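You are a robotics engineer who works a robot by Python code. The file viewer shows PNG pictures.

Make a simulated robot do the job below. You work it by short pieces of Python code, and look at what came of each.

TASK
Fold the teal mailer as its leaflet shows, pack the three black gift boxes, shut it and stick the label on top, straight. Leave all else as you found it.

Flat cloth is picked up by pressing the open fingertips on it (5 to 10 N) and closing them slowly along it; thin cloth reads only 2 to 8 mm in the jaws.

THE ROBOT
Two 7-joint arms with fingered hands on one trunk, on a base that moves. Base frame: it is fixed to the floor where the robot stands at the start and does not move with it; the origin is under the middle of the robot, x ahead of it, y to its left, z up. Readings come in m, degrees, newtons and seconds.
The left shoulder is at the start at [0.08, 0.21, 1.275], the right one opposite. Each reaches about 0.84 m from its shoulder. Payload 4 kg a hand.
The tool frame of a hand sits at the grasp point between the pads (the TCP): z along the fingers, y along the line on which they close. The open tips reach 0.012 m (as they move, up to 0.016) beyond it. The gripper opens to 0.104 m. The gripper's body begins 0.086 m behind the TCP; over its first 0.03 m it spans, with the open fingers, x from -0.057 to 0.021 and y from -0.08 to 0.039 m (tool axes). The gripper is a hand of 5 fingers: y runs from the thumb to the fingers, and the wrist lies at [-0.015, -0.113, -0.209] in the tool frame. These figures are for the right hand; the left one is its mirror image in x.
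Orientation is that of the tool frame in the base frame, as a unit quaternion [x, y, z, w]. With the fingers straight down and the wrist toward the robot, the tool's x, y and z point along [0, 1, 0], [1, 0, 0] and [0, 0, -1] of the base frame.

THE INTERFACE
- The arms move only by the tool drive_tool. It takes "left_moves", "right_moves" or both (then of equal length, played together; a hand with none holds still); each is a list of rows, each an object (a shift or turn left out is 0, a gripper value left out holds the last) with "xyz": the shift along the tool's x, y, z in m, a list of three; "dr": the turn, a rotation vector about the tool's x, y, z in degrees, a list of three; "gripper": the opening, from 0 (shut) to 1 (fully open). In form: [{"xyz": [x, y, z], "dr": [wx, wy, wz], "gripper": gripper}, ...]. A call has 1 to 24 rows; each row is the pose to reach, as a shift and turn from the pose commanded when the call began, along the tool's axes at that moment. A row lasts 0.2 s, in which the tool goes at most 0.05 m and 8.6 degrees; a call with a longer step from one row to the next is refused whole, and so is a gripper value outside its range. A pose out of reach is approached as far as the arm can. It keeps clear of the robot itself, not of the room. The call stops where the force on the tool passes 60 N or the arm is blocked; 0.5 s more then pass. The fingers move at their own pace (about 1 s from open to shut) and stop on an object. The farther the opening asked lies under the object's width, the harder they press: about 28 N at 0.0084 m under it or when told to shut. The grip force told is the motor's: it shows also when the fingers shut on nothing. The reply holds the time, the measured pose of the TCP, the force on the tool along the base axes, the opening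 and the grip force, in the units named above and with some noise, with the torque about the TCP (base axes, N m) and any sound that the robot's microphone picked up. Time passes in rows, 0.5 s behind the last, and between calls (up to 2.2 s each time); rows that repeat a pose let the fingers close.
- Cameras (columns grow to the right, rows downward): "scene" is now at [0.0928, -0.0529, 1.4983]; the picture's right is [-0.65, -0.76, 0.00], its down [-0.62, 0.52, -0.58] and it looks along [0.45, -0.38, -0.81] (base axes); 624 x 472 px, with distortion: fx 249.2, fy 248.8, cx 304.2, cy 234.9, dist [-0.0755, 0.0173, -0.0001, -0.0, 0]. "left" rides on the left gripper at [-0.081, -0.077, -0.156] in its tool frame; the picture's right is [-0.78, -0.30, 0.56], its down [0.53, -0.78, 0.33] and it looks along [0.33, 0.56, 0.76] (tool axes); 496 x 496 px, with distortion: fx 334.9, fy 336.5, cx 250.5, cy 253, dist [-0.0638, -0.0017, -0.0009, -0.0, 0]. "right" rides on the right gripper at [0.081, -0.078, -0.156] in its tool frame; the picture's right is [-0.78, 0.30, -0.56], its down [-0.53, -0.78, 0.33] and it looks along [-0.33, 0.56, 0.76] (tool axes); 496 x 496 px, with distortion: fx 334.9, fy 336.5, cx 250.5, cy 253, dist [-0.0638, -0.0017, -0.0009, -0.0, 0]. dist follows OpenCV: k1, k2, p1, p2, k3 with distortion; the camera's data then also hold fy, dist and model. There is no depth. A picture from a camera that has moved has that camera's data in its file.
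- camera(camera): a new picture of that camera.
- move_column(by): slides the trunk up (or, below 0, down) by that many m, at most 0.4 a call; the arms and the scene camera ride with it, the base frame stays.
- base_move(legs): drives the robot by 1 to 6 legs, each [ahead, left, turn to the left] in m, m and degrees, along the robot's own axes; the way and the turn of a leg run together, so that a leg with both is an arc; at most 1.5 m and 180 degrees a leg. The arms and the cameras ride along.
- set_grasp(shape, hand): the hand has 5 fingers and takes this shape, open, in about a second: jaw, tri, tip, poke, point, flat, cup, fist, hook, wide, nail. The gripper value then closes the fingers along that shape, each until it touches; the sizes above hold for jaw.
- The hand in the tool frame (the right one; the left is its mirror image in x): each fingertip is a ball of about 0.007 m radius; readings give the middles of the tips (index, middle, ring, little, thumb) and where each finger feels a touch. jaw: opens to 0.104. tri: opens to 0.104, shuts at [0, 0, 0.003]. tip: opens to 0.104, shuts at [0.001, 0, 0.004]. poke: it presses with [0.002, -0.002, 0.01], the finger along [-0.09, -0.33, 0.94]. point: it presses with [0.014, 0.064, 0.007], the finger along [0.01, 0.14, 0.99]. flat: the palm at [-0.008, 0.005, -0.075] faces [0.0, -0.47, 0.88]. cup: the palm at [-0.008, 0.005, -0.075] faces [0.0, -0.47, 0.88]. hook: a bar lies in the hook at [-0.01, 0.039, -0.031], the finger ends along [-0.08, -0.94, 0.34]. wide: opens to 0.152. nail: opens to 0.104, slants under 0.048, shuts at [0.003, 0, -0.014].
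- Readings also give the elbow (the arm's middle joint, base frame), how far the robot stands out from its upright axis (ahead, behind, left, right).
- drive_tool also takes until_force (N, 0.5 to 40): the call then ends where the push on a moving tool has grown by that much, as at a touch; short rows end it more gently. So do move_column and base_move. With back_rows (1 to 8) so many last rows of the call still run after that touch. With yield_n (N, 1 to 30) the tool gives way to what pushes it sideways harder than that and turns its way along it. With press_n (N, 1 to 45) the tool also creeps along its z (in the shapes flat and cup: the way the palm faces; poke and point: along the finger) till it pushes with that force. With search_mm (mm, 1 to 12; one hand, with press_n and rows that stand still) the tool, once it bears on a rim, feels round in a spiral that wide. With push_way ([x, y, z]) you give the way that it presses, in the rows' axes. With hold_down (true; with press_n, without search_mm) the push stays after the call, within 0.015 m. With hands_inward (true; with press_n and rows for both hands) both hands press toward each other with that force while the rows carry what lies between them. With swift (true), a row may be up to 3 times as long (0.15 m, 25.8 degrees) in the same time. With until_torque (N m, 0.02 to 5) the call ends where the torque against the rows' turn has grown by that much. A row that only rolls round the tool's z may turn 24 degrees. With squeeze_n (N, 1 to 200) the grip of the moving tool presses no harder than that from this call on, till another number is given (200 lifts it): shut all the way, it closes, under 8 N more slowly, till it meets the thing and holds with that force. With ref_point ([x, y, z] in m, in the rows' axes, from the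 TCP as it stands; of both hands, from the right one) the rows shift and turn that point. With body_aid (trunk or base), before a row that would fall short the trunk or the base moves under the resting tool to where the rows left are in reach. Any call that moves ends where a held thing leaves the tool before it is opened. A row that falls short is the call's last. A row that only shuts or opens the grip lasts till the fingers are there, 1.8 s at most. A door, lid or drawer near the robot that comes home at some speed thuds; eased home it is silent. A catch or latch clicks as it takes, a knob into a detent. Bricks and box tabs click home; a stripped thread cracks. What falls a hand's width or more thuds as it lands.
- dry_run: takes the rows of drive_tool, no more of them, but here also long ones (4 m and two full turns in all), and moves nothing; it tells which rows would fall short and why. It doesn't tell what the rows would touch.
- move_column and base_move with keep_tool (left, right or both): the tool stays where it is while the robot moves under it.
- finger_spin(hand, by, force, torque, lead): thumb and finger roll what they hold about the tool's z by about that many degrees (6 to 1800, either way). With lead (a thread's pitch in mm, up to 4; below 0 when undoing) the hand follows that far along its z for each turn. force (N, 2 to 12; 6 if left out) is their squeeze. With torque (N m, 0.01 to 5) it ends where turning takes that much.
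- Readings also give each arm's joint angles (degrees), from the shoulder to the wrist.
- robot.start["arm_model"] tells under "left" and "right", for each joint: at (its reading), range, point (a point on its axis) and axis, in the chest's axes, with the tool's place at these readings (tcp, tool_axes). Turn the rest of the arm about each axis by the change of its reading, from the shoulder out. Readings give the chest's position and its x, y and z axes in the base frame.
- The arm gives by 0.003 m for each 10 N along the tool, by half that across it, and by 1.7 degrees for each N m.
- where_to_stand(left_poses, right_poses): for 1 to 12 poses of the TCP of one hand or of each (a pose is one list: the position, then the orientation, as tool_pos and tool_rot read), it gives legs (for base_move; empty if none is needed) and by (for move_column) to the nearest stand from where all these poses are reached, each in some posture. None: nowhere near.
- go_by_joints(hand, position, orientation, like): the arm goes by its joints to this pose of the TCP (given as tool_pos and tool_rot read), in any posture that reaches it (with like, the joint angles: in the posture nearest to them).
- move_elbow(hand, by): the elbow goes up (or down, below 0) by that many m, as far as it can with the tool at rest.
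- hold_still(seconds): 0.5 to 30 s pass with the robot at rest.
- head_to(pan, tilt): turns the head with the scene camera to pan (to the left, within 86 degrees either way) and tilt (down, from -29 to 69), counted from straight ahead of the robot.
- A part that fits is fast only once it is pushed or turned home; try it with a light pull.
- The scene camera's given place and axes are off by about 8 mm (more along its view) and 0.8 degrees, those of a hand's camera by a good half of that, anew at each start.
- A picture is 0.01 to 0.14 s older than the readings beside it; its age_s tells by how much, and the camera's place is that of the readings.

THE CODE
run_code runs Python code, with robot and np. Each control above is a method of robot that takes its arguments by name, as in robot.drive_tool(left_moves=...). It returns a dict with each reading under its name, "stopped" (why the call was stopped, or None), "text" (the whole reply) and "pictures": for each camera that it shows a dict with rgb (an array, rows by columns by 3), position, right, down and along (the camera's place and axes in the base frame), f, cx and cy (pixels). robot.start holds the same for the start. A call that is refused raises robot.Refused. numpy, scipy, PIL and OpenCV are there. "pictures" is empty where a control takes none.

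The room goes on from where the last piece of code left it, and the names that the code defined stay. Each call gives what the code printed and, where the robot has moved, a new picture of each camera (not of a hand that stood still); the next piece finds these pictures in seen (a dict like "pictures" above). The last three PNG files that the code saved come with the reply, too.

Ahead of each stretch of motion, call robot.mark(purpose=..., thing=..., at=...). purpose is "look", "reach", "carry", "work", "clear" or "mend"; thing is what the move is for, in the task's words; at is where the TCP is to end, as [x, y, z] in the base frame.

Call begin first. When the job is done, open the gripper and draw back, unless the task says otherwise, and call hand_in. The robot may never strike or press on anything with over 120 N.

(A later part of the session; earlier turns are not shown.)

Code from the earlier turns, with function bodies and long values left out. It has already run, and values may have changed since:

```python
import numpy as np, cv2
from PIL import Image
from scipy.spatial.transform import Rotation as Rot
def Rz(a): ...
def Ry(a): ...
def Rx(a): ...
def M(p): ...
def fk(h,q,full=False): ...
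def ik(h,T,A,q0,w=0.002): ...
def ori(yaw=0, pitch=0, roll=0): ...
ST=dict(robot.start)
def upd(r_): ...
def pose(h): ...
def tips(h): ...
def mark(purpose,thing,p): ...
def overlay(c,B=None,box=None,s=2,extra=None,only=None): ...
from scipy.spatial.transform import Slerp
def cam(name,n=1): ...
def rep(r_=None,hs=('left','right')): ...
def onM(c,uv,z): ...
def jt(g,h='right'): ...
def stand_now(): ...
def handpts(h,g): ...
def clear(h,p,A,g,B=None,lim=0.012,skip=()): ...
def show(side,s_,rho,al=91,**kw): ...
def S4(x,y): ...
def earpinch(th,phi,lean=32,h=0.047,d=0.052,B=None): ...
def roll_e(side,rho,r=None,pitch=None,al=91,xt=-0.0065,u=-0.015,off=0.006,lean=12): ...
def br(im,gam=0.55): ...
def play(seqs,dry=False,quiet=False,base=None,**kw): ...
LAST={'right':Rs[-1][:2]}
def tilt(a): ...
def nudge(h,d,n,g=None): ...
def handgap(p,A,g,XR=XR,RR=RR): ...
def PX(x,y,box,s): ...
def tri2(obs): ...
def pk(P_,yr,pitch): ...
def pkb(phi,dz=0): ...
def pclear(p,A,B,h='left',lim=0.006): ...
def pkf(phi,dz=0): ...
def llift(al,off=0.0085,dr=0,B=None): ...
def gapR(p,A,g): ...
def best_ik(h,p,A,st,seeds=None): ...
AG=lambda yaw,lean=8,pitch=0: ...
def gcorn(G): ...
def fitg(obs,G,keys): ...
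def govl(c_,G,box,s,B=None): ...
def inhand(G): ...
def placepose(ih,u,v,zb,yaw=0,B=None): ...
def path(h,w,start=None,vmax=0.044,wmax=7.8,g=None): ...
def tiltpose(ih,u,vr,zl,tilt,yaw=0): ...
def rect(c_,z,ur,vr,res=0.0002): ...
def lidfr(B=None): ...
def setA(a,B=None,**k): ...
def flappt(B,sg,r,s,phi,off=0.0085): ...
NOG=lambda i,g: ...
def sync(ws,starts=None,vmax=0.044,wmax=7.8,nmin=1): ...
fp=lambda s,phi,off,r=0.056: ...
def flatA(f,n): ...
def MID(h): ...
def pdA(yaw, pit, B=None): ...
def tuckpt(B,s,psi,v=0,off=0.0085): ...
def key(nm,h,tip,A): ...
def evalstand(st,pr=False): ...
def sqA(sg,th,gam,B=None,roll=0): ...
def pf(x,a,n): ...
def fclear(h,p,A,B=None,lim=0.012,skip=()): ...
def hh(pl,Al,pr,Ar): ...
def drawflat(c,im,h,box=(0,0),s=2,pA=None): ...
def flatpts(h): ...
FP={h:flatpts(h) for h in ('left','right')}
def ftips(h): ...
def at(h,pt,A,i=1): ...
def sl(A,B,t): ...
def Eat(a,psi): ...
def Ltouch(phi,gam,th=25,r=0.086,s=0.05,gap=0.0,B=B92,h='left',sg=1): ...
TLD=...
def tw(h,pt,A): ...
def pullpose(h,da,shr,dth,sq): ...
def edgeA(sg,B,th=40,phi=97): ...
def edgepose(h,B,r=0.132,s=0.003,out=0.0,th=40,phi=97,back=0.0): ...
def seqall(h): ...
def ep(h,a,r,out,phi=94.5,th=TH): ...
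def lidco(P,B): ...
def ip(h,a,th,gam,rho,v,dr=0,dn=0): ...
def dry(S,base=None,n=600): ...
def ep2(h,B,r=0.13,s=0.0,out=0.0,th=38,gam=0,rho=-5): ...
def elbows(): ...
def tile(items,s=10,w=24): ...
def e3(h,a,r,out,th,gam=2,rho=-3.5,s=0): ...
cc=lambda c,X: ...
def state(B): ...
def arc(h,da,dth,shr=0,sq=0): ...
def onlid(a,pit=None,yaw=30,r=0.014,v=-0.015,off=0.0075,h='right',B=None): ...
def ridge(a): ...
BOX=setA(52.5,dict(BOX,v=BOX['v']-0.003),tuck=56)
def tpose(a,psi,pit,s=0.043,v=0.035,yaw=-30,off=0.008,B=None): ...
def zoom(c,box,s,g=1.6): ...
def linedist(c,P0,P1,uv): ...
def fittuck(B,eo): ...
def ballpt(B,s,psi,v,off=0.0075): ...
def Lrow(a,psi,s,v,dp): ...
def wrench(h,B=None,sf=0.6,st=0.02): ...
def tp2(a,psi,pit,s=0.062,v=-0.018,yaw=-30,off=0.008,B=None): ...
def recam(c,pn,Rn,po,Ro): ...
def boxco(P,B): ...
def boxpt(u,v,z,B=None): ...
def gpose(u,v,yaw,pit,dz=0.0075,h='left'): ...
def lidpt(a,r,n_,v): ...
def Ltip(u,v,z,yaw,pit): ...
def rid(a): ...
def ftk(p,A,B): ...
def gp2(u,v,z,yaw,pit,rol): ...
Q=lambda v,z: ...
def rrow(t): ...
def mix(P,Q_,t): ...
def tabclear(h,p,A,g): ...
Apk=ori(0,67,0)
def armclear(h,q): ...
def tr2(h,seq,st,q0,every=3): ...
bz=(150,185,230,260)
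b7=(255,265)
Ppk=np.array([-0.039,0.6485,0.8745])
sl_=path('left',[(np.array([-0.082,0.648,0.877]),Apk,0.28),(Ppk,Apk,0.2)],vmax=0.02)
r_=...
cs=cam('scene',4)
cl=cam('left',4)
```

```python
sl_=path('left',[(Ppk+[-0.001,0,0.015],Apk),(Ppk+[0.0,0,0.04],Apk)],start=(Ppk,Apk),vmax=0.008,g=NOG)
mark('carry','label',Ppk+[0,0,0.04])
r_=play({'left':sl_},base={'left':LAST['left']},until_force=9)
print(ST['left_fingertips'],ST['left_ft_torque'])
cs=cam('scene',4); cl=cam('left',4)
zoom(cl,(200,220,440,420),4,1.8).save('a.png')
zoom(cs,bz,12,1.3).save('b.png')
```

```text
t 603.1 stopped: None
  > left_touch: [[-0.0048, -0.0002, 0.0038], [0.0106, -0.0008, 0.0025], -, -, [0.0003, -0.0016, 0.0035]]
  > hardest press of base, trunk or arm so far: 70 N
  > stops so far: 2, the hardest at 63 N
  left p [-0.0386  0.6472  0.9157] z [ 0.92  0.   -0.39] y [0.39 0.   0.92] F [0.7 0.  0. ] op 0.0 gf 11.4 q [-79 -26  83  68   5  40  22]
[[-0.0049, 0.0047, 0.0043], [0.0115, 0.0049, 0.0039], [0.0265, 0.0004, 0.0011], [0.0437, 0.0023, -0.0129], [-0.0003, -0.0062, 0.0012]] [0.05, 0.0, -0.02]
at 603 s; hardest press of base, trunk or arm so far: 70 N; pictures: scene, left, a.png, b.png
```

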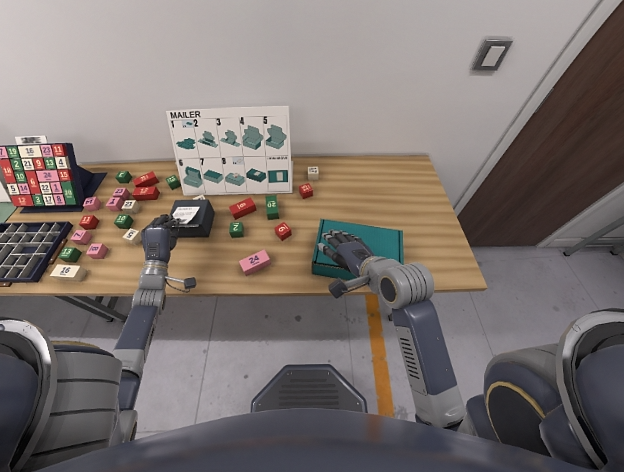

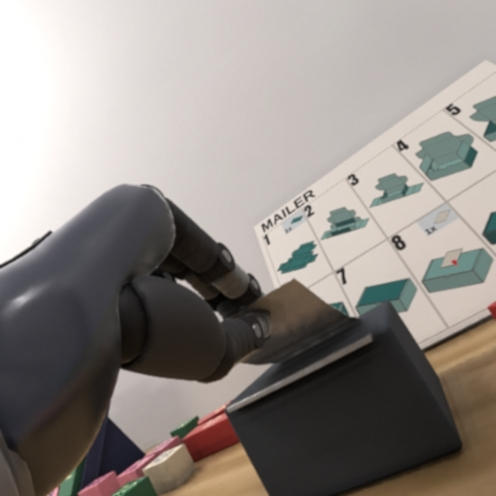

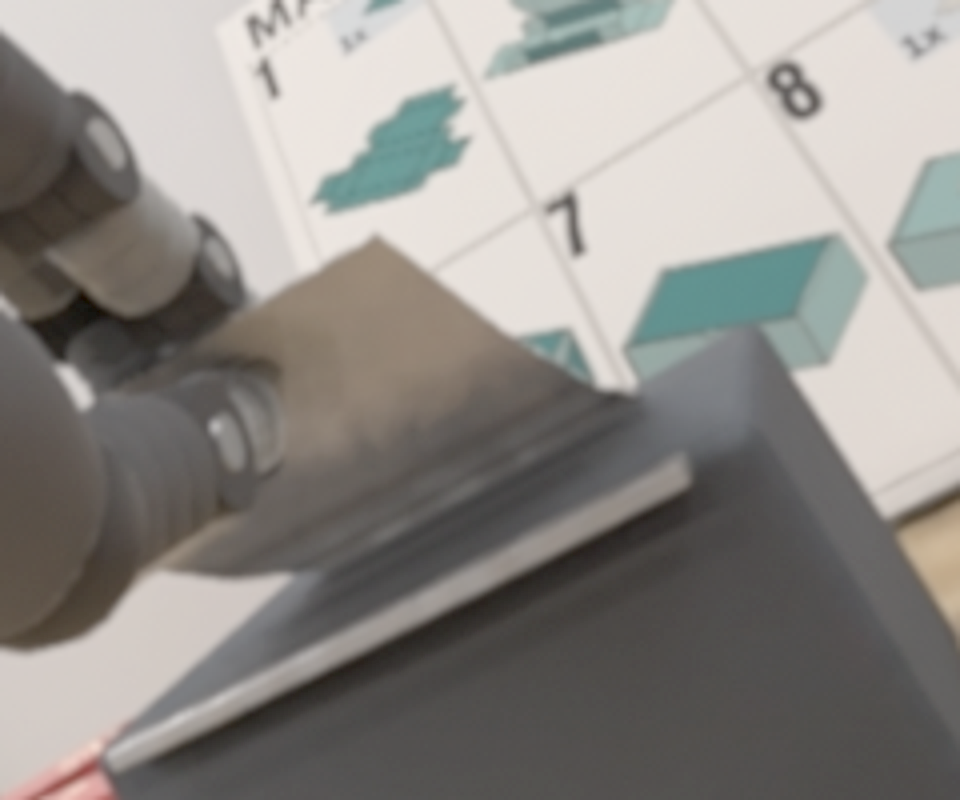

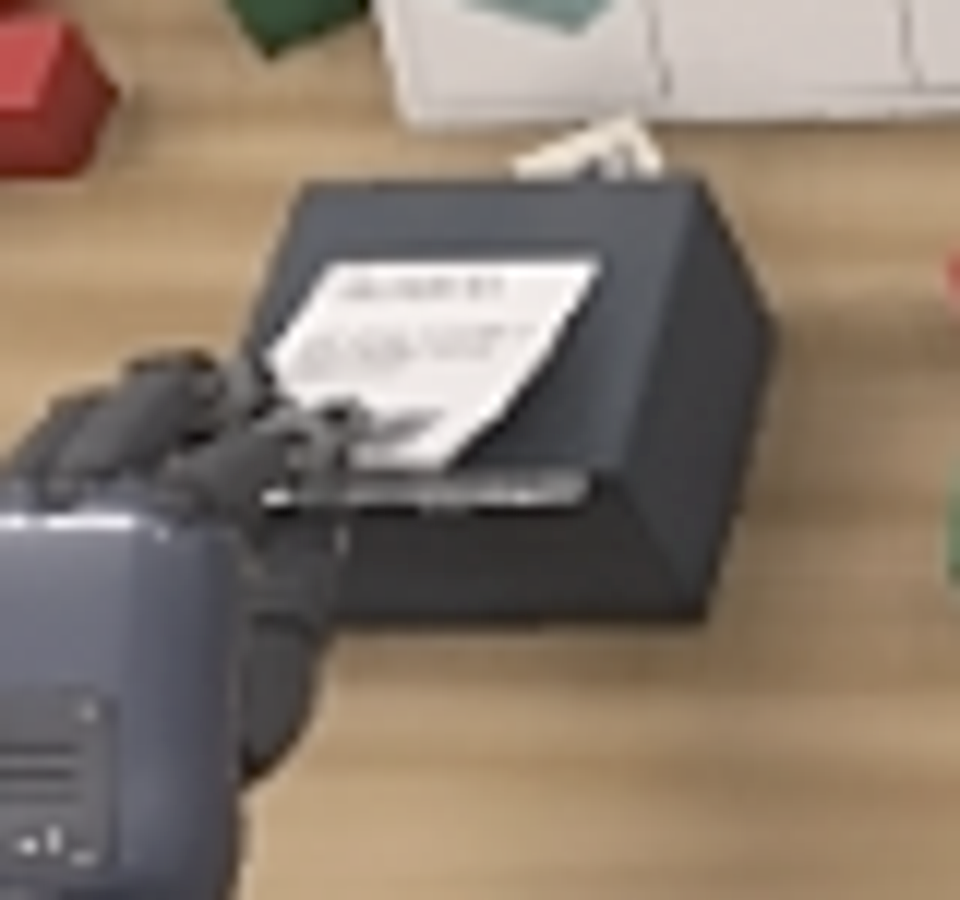

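```python
def hh2(pl,Al,g,pr,Ar):
    a,ra,na=handpts('left',g); b,rb,nb=FP['right']
    D=np.linalg.norm((pl+a@Al.T)[:,None]-(pr+b@Ar.T)[None],axis=2)-ra[:,None]-rb[None]
    i,j=np.unravel_index(D.argmin(),D.shape); return int(round(D[i,j]*1000)),str(na[i]),str(nb[j])
def Rpin(u,v,z,yaw,pit,rol=0):
    A=Rz(BOX['yaw']+yaw)@Ry(pit)@Rx(rol)@flatA(np.array([1.,0,0]),[0,0,-1]); return boxpt(u,v,z)-A@TLD['right'][1],A
BOX.update(setA(0,tuck=91))
Apl=ori(BOX['yaw'],72,0); Ppl=boxpt(-0.04,-0.016,0.882+0.034)
print(clear('left',Ppl,Apl,0.0,BOX,0.02),clear('left',Ppl,Apl,0.12,BOX,0.02))
for sv_ in (0.0,0.04):
  st2=np.array([-0.586,sv_,1.262])
  for yaw in (30,50,70):
    for pit in (25,40):
        p,A=Rpin(0.043,-0.012,0.889,yaw,pit)
        q=ST['right_joint angles']; p0,A0=pose('right'); p0=p0+[0,sv_-0.263,0]
        for t in np.linspace(0,1,6): q,e,er=ik('right',p0+(p-p0)*t-st2,Slerp([0,1],Rot.from_matrix([A0,A]))(t).as_matrix(),q)
        print(sv_,yaw,pit,hh2(Ppl,Apl,0.1,p,A),np.round(q).astype(int),round(e,3),np.round(fk('right',q,True)[2][3],2),boxco(p+TLD['right']@A.T,BOX)[[0,2,4]].round(3).tolist())
```

```text
{'front': ('th', 10), 'lid': ('th_t', 13), 'tuck': ('th_t', 13)} {'front': ('th', 7), 'lid': ('th_t', 9), 'tuck': ('th_t', 9)}
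0.0 30 25 (-11, 'idx', 'thenar') [-23  10 -24  97 -15 -71  29] 0.0 [ 0.11 -0.2  -0.3 ] [[0.022, 0.003, 0.893], [0.046, -0.035, 0.892], [-0.026, 0.007, 0.913]]
0.0 30 40 (-7, 'idx', 'thenar') [-25  23 -21  92  -3 -91  25] 0.0 [ 0.17 -0.17 -0.28] [[0.023, 0.003, 0.896], [0.047, -0.034, 0.894], [-0.02, 0.011, 0.925]]
0.0 50 25 (-5, 'idx_t', 'th') [-15   8 -16  99   8 -67  -8] 0.0 [ 0.1  -0.21 -0.3 ] [[0.018, -0.005, 0.893], [0.053, -0.033, 0.892], [-0.029, -0.018, 0.913]]
0.0 50 40 (-8, 'idx_t', 'th') [-17  22 -17  94   8 -89  -3] 0.0 [ 0.17 -0.19 -0.28] [[0.019, -0.004, 0.896], [0.054, -0.032, 0.894], [-0.024, -0.012, 0.925]]
0.0 70 25 (11, 'idx_t', 'th') [ -8  14 -10  91  28 -74 -41] 0.0 [ 0.13 -0.2  -0.3 ] [[0.018, -0.014, 0.893], [0.06, -0.028, 0.892], [-0.022, -0.042, 0.913]]
0.0 70 40 (2, 'idx_t', 'th') [-11  26 -14  88  20 -91 -29] 0.0 [ 0.19 -0.19 -0.28] [[0.018, -0.013, 0.896], [0.06, -0.027, 0.894], [-0.02, -0.034, 0.925]]
0.04 30 25 (-11, 'idx', 'thenar') [-18   4 -21 102 -12 -69  21] 0.0 [ 0.08 -0.21 -0.3 ] [[0.022, 0.003, 0.893], [0.046, -0.035, 0.892], [-0.026, 0.007, 0.913]]
0.04 30 40 (-7, 'idx', 'thenar') [-20  19 -19  98  -2 -92  19] 0.0 [ 0.15 -0.19 -0.29] [[0.023, 0.003, 0.896], [0.047, -0.034, 0.894], [-0.02, 0.011, 0.925]]
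0.04 50 25 (-5, 'idx_t', 'th') [-11   4 -12 102  12 -68 -17] 0.0 [ 0.08 -0.21 -0.3 ] [[0.018, -0.005, 0.893], [0.053, -0.033, 0.892], [-0.029, -0.018, 0.913]]
0.04 50 40 (-8, 'idx_t', 'th') [-13  18 -14  98   9 -91  -9] 0.0 [ 0.15 -0.2  -0.29] [[0.019, -0.004, 0.896], [0.054, -0.032, 0.894], [-0.024, -0.012, 0.925]]
0.04 70 25 (11, 'idx_t', 'th') [ -4  13  -6  93  31 -78 -47] 0.0 [ 0.12 -0.21 -0.3 ] [[0.018, -0.014, 0.893], [0.06, -0.028, 0.892], [-0.022, -0.042, 0.913]]
0.04 70 40 (2, 'idx_t', 'th') [ -7  24 -12  91  21 -94 -35] 0.0 [ 0.18 -0.2  -0.28] [[0.018, -0.013, 0.896], [0.06, -0.027, 0.894], [-0.02, -0.034, 0.925]]
at 603 s; hardest press of base, trunk or arm so far: 70 N; pictures: none, as the robot has not moved
```

```python
sh=np.array([0,stand_now()[1]-0.0,0])
Ph=Ppl+[0,0,0.072]+sh
Lw=[(Ppk+[-0.015,-0.01,0.085],ori(0,68,0)),(Ppk+[-0.07,-0.12,0.112],ori(-5,70,0)),(Ph,Apl)]
Rs=Rpin(0.044,-0.11,0.94,80,22); Rw=[(Rs[0]+sh,Rs[1])]
S=sync({'left':Lw,'right':Rw},starts={'left':LAST['left']},vmax=0.036); print(len(S['left']))
print([hh2(l[0],l[1],0,r[0],r[1])[0] for l,r in zip(S['left'],S['right'])],[fclear('right',r[0],r[1],BOX,0.03) for r in S['right'][::3]])
st=np.array(stand_now())
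q=tr2('left',S['left']+[(Ppl+sh,Apl,None)],st,ST['left_joint angles']); q=tr2('right',S['right']+[(Rpin(0.044,-0.028,0.889,80,22)[0]+sh,Rs[1],None)],st,ST['right_joint angles'],4)
d_=play(S,dry=True,base={'left':LAST['left']})
```

```text
12
[314, 303, 292, 272, 251, 233, 217, 204, 179, 150, 122, 110] [{}, {}, {}, {}]
   0 [-75 -26  80  73   5  37  22] 0.0 0.0 elb [ 0.02  0.34 -0.27] wr [ 0.31  0.4  -0.35] axis dist 0.339
   3 [-54 -28  58  90   6  32  19] 0.0 0.0 elb [-0.03  0.32 -0.26] wr [ 0.27  0.35 -0.32] axis dist 0.325
   6 [-36 -30  32 100  11  33   5] 0.0 0.0 elb [-0.06  0.3  -0.25] wr [ 0.23  0.28 -0.31] axis dist 0.293
   9 [-26 -29  10 102  16  35 -11] 0.0 0.0 elb [-0.07  0.28 -0.25] wr [ 0.21  0.2  -0.32] axis dist 0.249
   12 [-24 -23   1  85  16  48 -15] 0.0 0.0 elb [-0.04  0.27 -0.27] wr [ 0.21  0.16 -0.39] axis dist 0.227
   0 [ -5 -12  -6 124  12 -69  -3] 0.0 0.0 elb [-0.   -0.22 -0.29] wr [ 0.26 -0.17 -0.16] axis dist 0.215
   4 [ -2  -1   0 115  29 -79 -30] 0.0 0.0 elb [ 0.05 -0.21 -0.3 ] wr [ 0.32 -0.2  -0.16] axis dist 0.216
   8 [  2  10   2 103  38 -90 -52] 0.0 0.0 elb [ 0.11 -0.21 -0.3 ] wr [ 0.38 -0.23 -0.16] axis dist 0.237
   12 [ -6  17  -4  85  38 -79 -59] 0.0 0.0 elb [ 0.15 -0.2  -0.29] wr [ 0.43 -0.15 -0.21] axis dist 0.251
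DRY 12 every row is in reach
at 603 s; hardest press of base, trunk or arm so far: 70 N; pictures: scene
```

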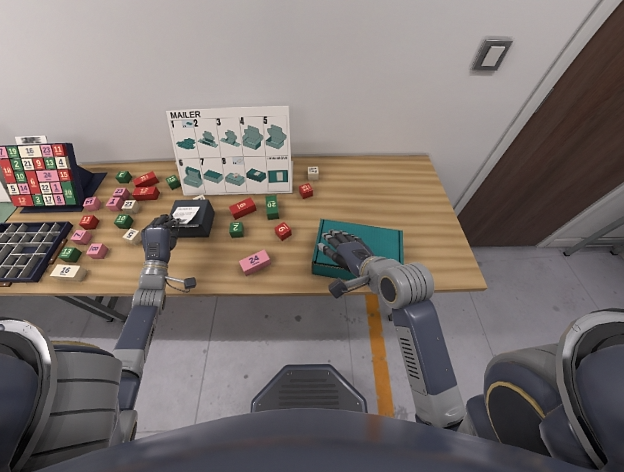

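```python
mark('carry','label',Ph)
r_=play(S,base={'left':LAST['left']}); print(elbows(),ST['left_fingertips'])
cs=cam('scene',4); cl=cam('left',4); cr=cam('right',3)
zoom(cl,(200,220,440,420),4,1.8).save('a.png')
zoom(cs,(200,200,330,310),8,1.3).save('b.png')
zoom(cr,(0,0,496,496),2,1.3).save('c.png')
```

```text
t 606.7 stopped: None
  > left_touch: [[-0.006, -0.0009, 0.0028], [0.0112, 0.0002, 0.0033], -, -, [0.0003, -0.0009, 0.0029]]
  > hardest press of base, trunk or arm so far: 70 N
  > stops so far: 2, the hardest at 63 N
  left p [-0.1509  0.3597  0.9888] z [ 0.93 -0.18 -0.31] y [ 0.31 -0.06  0.95] F [ 0.6 -0.3  0.3] op 0.0 gf 12.1 q [-18 -27  -2 102  14  35 -16]
  right p [-0.1329  0.1599  0.9082] z [ 0.04  0.1  -0.99] y [0.35 0.93 0.11] F [-0.3 -0.3  0.5] op 0.0 gf 0.0 q [  2  17   2  96  41 -96 -63]
[[-0.071, 0.258, -0.258], [0.147, -0.213, -0.29]] [[-0.0056, 0.0047, 0.0044], [0.0108, 0.0048, 0.0036], [0.0265, 0.0004, 0.0011], [0.0437, 0.0023, -0.0129], [-0.0003, -0.0062, 0.0012]]
at 607 s; hardest press of base, trunk or arm so far: 70 N; pictures: scene, right, left, a.png, b.png, c.png
```

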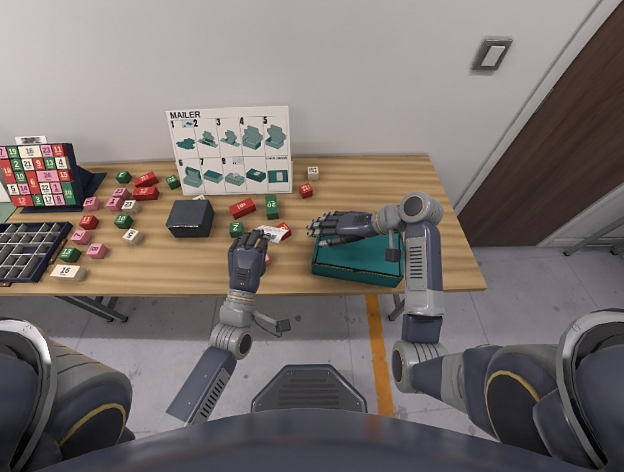

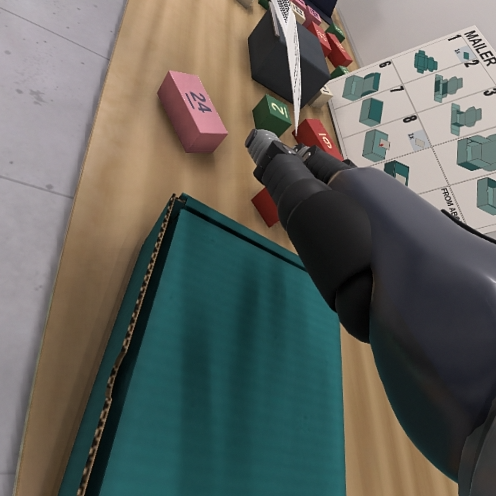

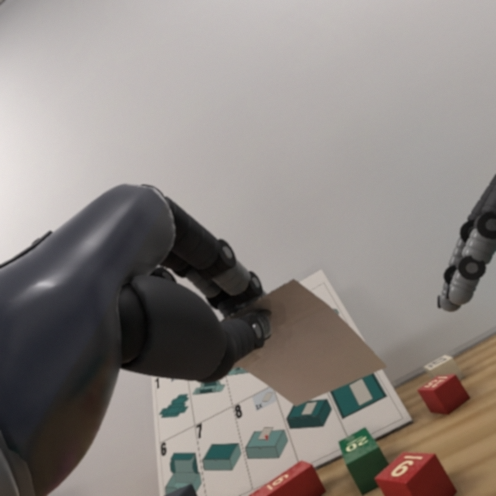

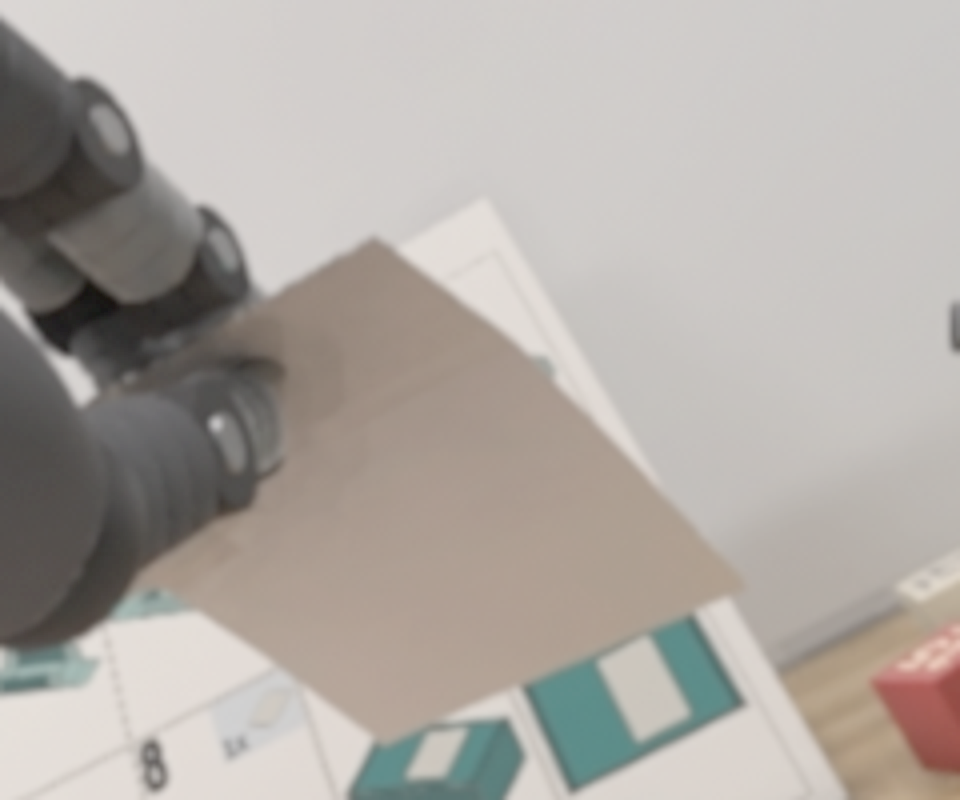

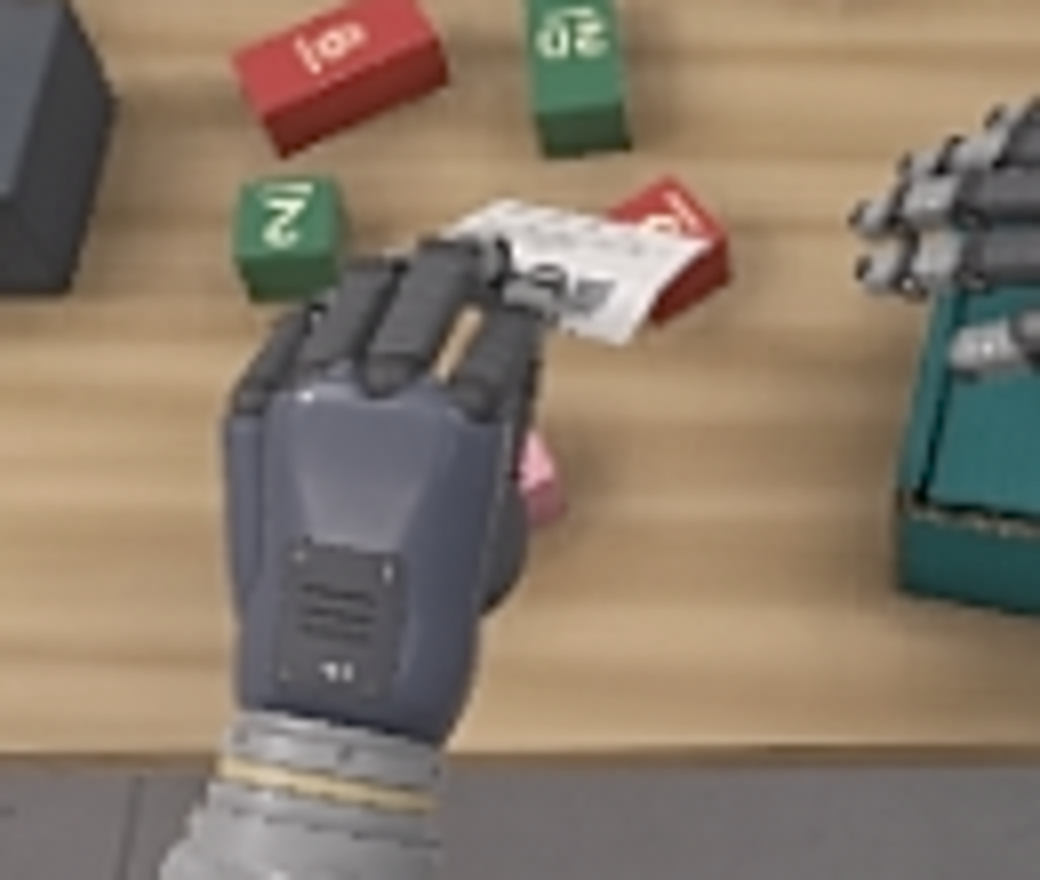

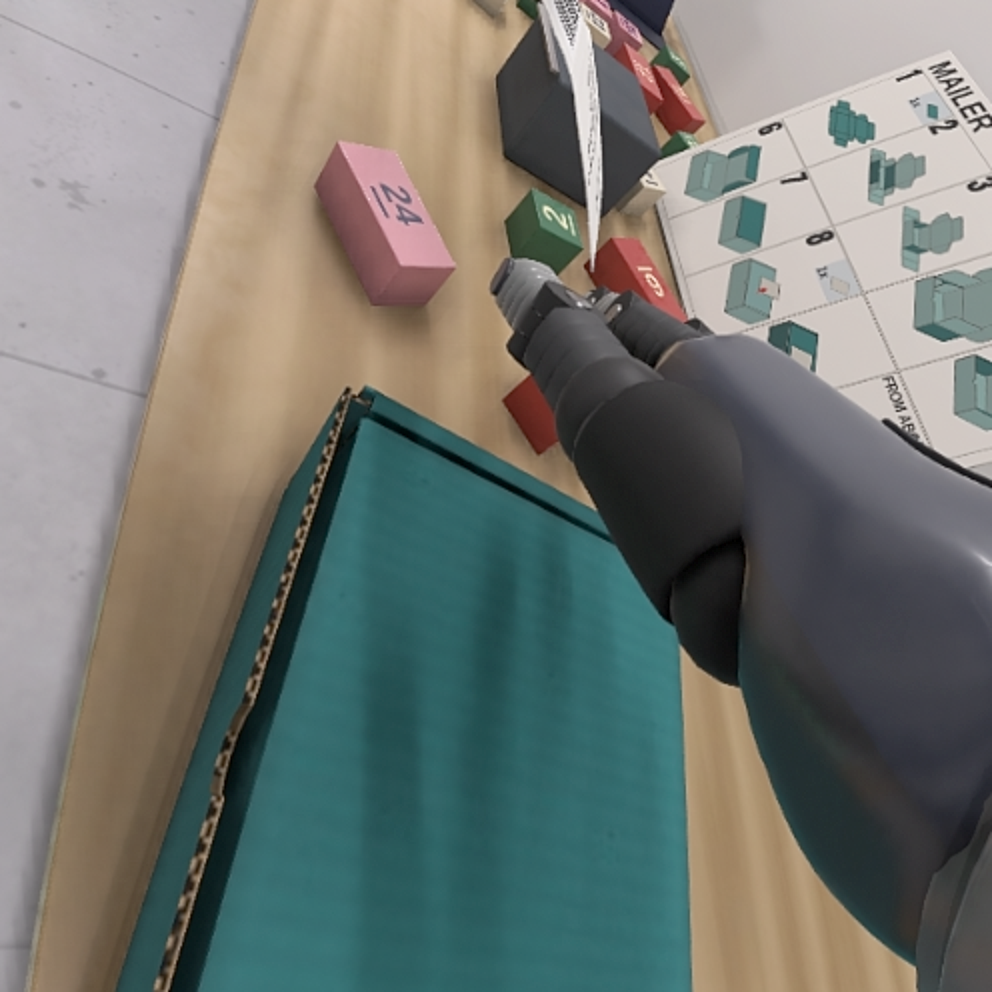

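```python
b8=(200,220); b9=(200,200)
NR,e1=tri2([(cl,PX(376,237,b8,4)),(cs,PX(628,346,b9,8))])
FRc,e2=tri2([(cl,PX(747,588,b8,4)),(cs,PX(714,242,b9,8)),(cr,PX(592,274,(0,0),2))])
FLc,e3=tri2([(cl,PX(385,745,b8,4)),(cs,PX(500,199,b9,8))])
pL,AL=pose('left'); Rb_=Rz(BOX['yaw'])
for nm,X,e in (('NR',NR,e1),('FR',FRc,e2),('FL',FLc,e3)): print(nm,np.round(X,4),e,'rel box axes',np.round((X-pL)@Rb_,4),'tool',np.round((X-pL)@AL,4))
w=(FLc-FRc)@Rb_; print('far edge',np.round(w,4),np.linalg.norm(w),'yaw',np.degrees(np.arctan2(-w[0],w[1])),'roll',np.degrees(np.arctan2(w[2],w[1])))
l=(FRc-NR)@Rb_; print('right edge',np.round(l,4),np.linalg.norm(l),'slope',np.degrees(np.arctan2(-l[2],l[0])),'yaw',np.degrees(np.arctan2(l[1],l[0])))
```

```text
NR [-0.1683  0.3273  0.9921] [0.0001, 0.0001] rel box axes [-0.011  -0.0351  0.0033] tool [-0.0351 -0.0002 -0.0114]
FR [-0.0817  0.3089  0.9225] [0.0005, 0.0004, 0.0004] rel box axes [ 0.0775 -0.0368 -0.0663] tool [-0.0367 -0.0385  0.0946]
FL [-0.0629  0.3836  0.9244] [0.001, 0.001] rel box axes [ 0.082   0.04   -0.0644] tool [ 0.0402 -0.0355  0.098 ]
far edge [0.0045 0.0769 0.0019] 0.07701778523113083 yaw -3.3399972527298303 roll 1.4343203156321982
right edge [ 0.0885 -0.0018 -0.0696] 0.11262974169124085 slope 38.18517563429994 yaw -1.1401133825197058
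at 607 s; hardest press of base, trunk or arm so far: 70 N; pictures: none, as the robot has not moved
```

```python
mark('carry','label',Ph-sh)
r_=upd(robot.base_move(legs=[[0,-0.26,0]])); rep(r_); print(stand_now(),elbows())
cs=cam('scene',8); cl=cam('left',4); cr=cam('right',4)
Image.fromarray(overlay(cs,BOX,(195,200,335,300),8,only=['lid','front'])).save('a.png')
Image.fromarray(overlay(cl,BOX,None,2,only=['lid','front'])).save('b.png')
Image.fromarray(overlay(cr,BOX,None,2,only=['lid','front'])).save('c.png')
```

```text
t 609.0 stopped: None
  > left_touch: [[-0.0063, -0.0006, 0.0028], [0.0115, 0.0, 0.0034], -, -, [0.0004, -0.0009, 0.0034]]
  > hardest press of base, trunk or arm so far: 70 N
  > stops so far: 2, the hardest at 63 N
  left p [-0.1504  0.0985  0.9862] z [ 0.93 -0.18 -0.31] y [ 0.31 -0.06  0.95] F [-0.5 -0.4 -0.1] op 0.0 gf 12.1 q [-18 -27  -2 102  14  35 -16]
  right p [-0.1334 -0.1006  0.9083] z [ 0.04  0.1  -0.99] y [0.35 0.93 0.11] F [-0.5 -1.2  0.3] op 0.0 gf 0.1 q [  2  17   2  96  41 -96 -63]
(np.float64(-0.5859306299249861), np.float64(0.0006835607848115792), np.float64(1.2625999999999997)) [[-0.07, 0.261, -0.257], [0.149, -0.214, -0.293]]
at 609 s; hardest press of base, trunk or arm so far: 70 N; pictures: scene, right, left, a.png, b.png, c.png
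```

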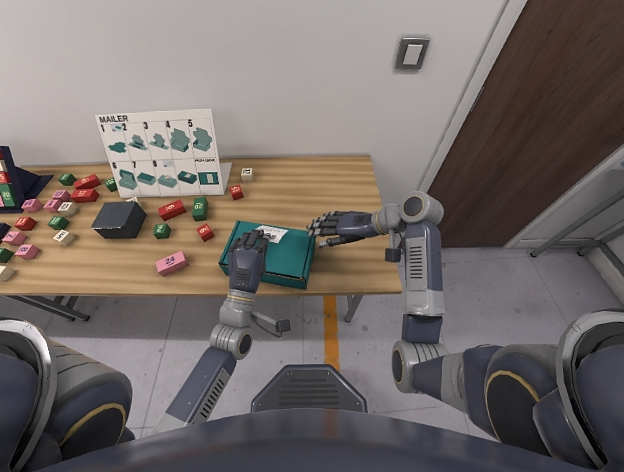

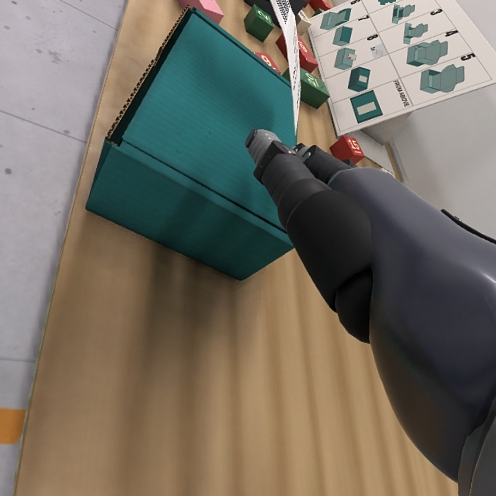

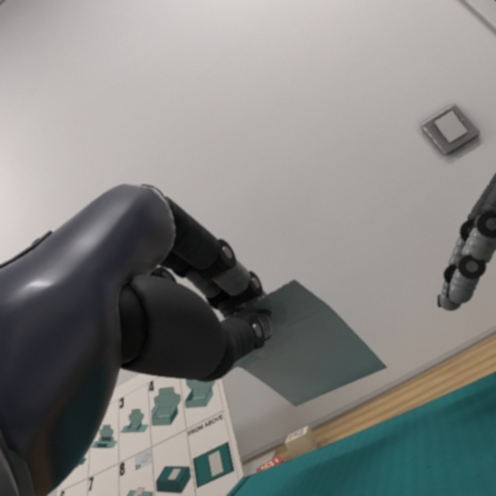

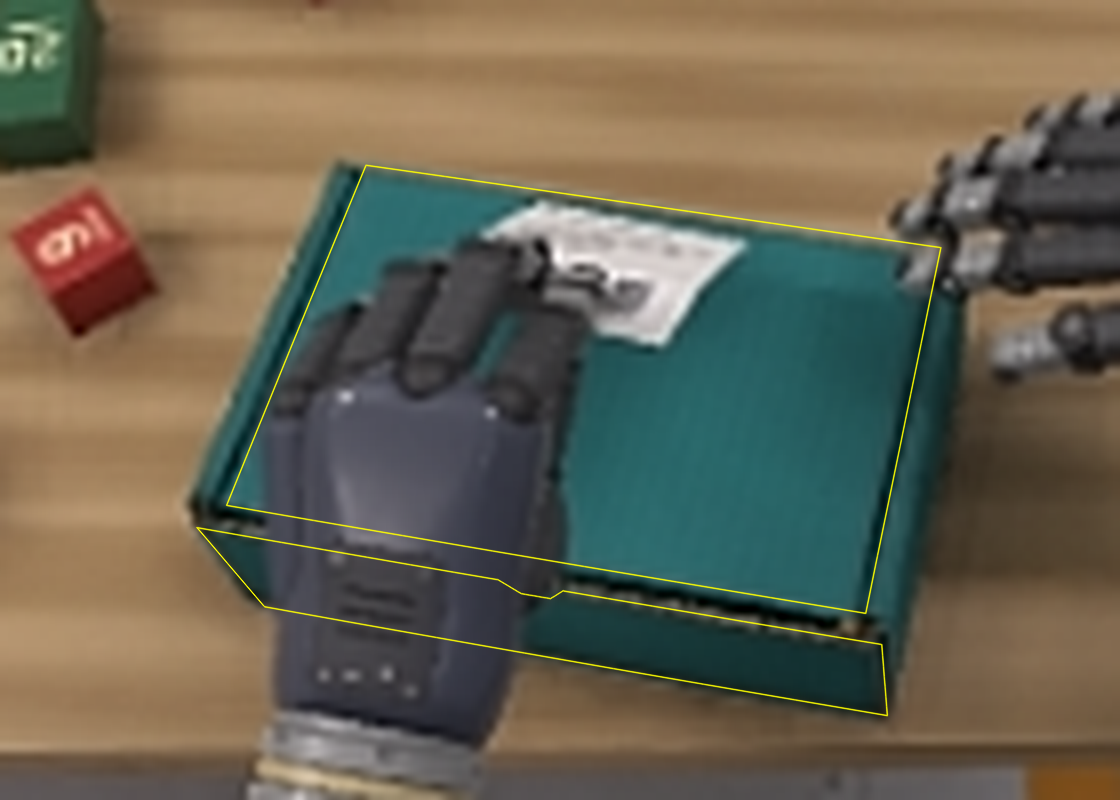

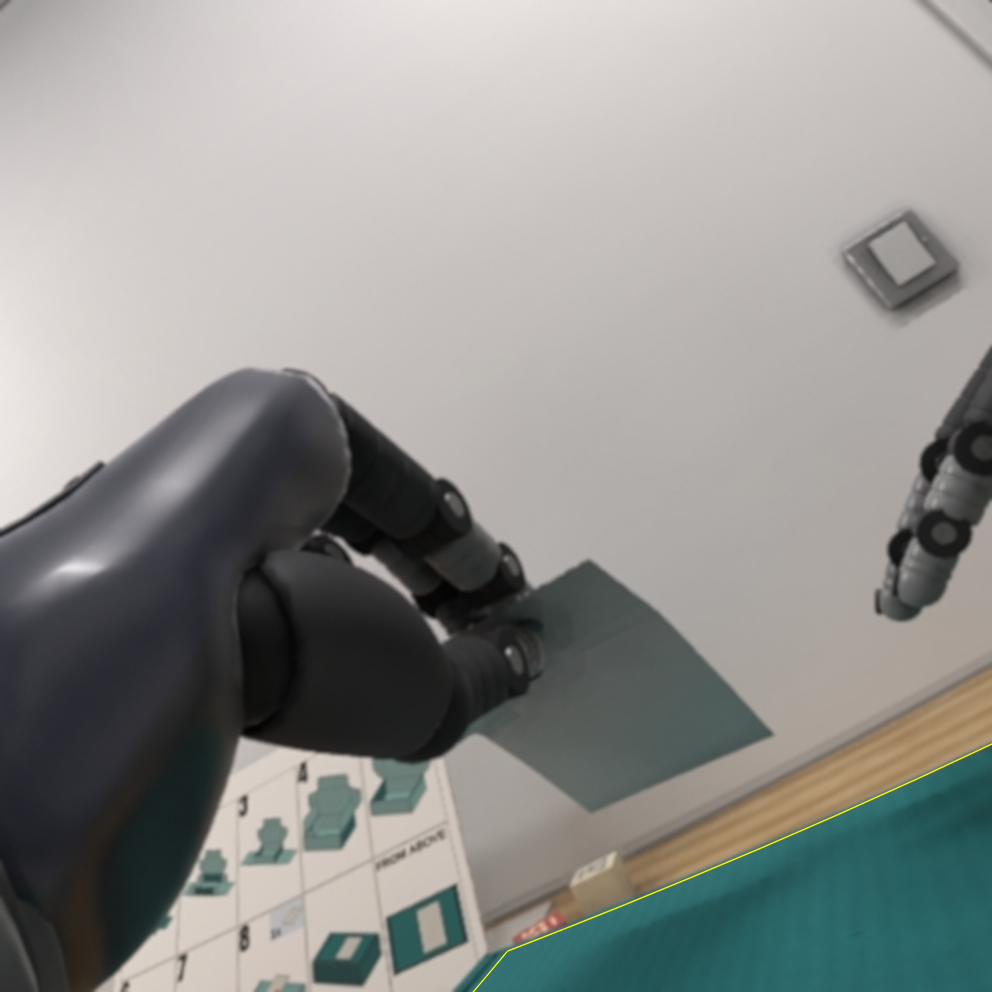

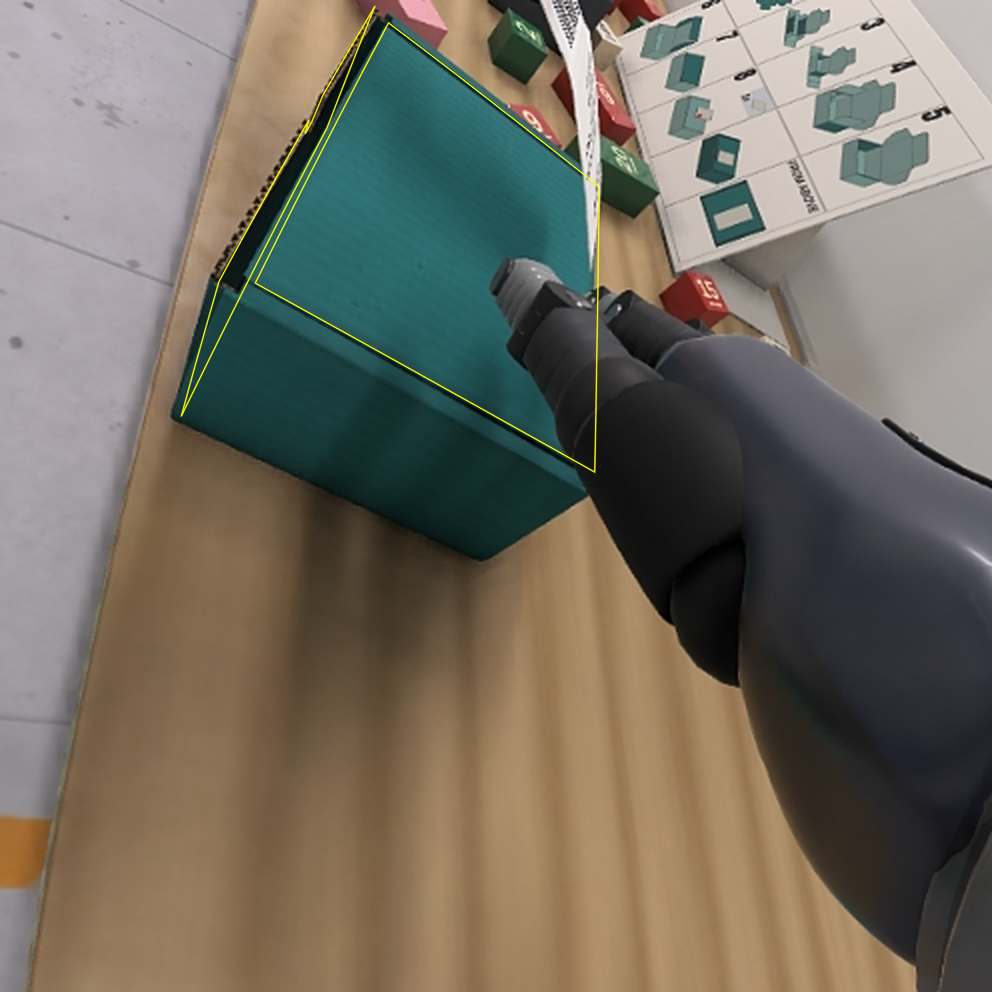

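```python
FE=np.array([0.0018,-0.037,0.0963])
def Lfar(u,v,z,dy,pt=74,rol=0):
    A=Rz(BOX['yaw']+dy)@Rx(rol)@ori(0,pt,0); return boxpt(u,v,z)-A@FE,A
Lh=Lfar(0.058,-0.016,0.889,1.5)
sl_=path('left',[Lh],vmax=0.016,g=NOG)
mark('carry','label',Lh[0])
r_=play({'left':sl_}); print(elbows())
cs=cam('scene',12); cl=cam('left',6); cr=cam('right',6)
b9=(235,210,325,270)
zoom(cs,b9,12,1.2).save('a.png')
zoom(cl,(200,220,440,440),4,1.6).save('b.png')
zoom(cr,(150,0,350,220),4.5,1.3).save('c.png')
```

```text
t 610.3 stopped: None
  > left_touch: [[-0.0055, -0.0012, 0.0031], [0.0112, 0.0001, 0.0025], -, -, [-0.0007, -0.0011, 0.0032]]
  > hardest press of base, trunk or arm so far: 70 N
  > stops so far: 2, the hardest at 63 N
  left p [-0.1363  0.0922  0.9528] z [ 0.95 -0.15 -0.28] y [ 0.27 -0.05  0.96] F [-0.5  0.2 -1.1] op 0.0 gf 12.5 q [-16 -22  -5  91  15  44 -17]
[[-0.044, 0.245, -0.27], [0.149, -0.21, -0.291]]
at 610 s; hardest press of base, trunk or arm so far: 70 N; pictures: scene, left, a.png, b.png, c.png
```

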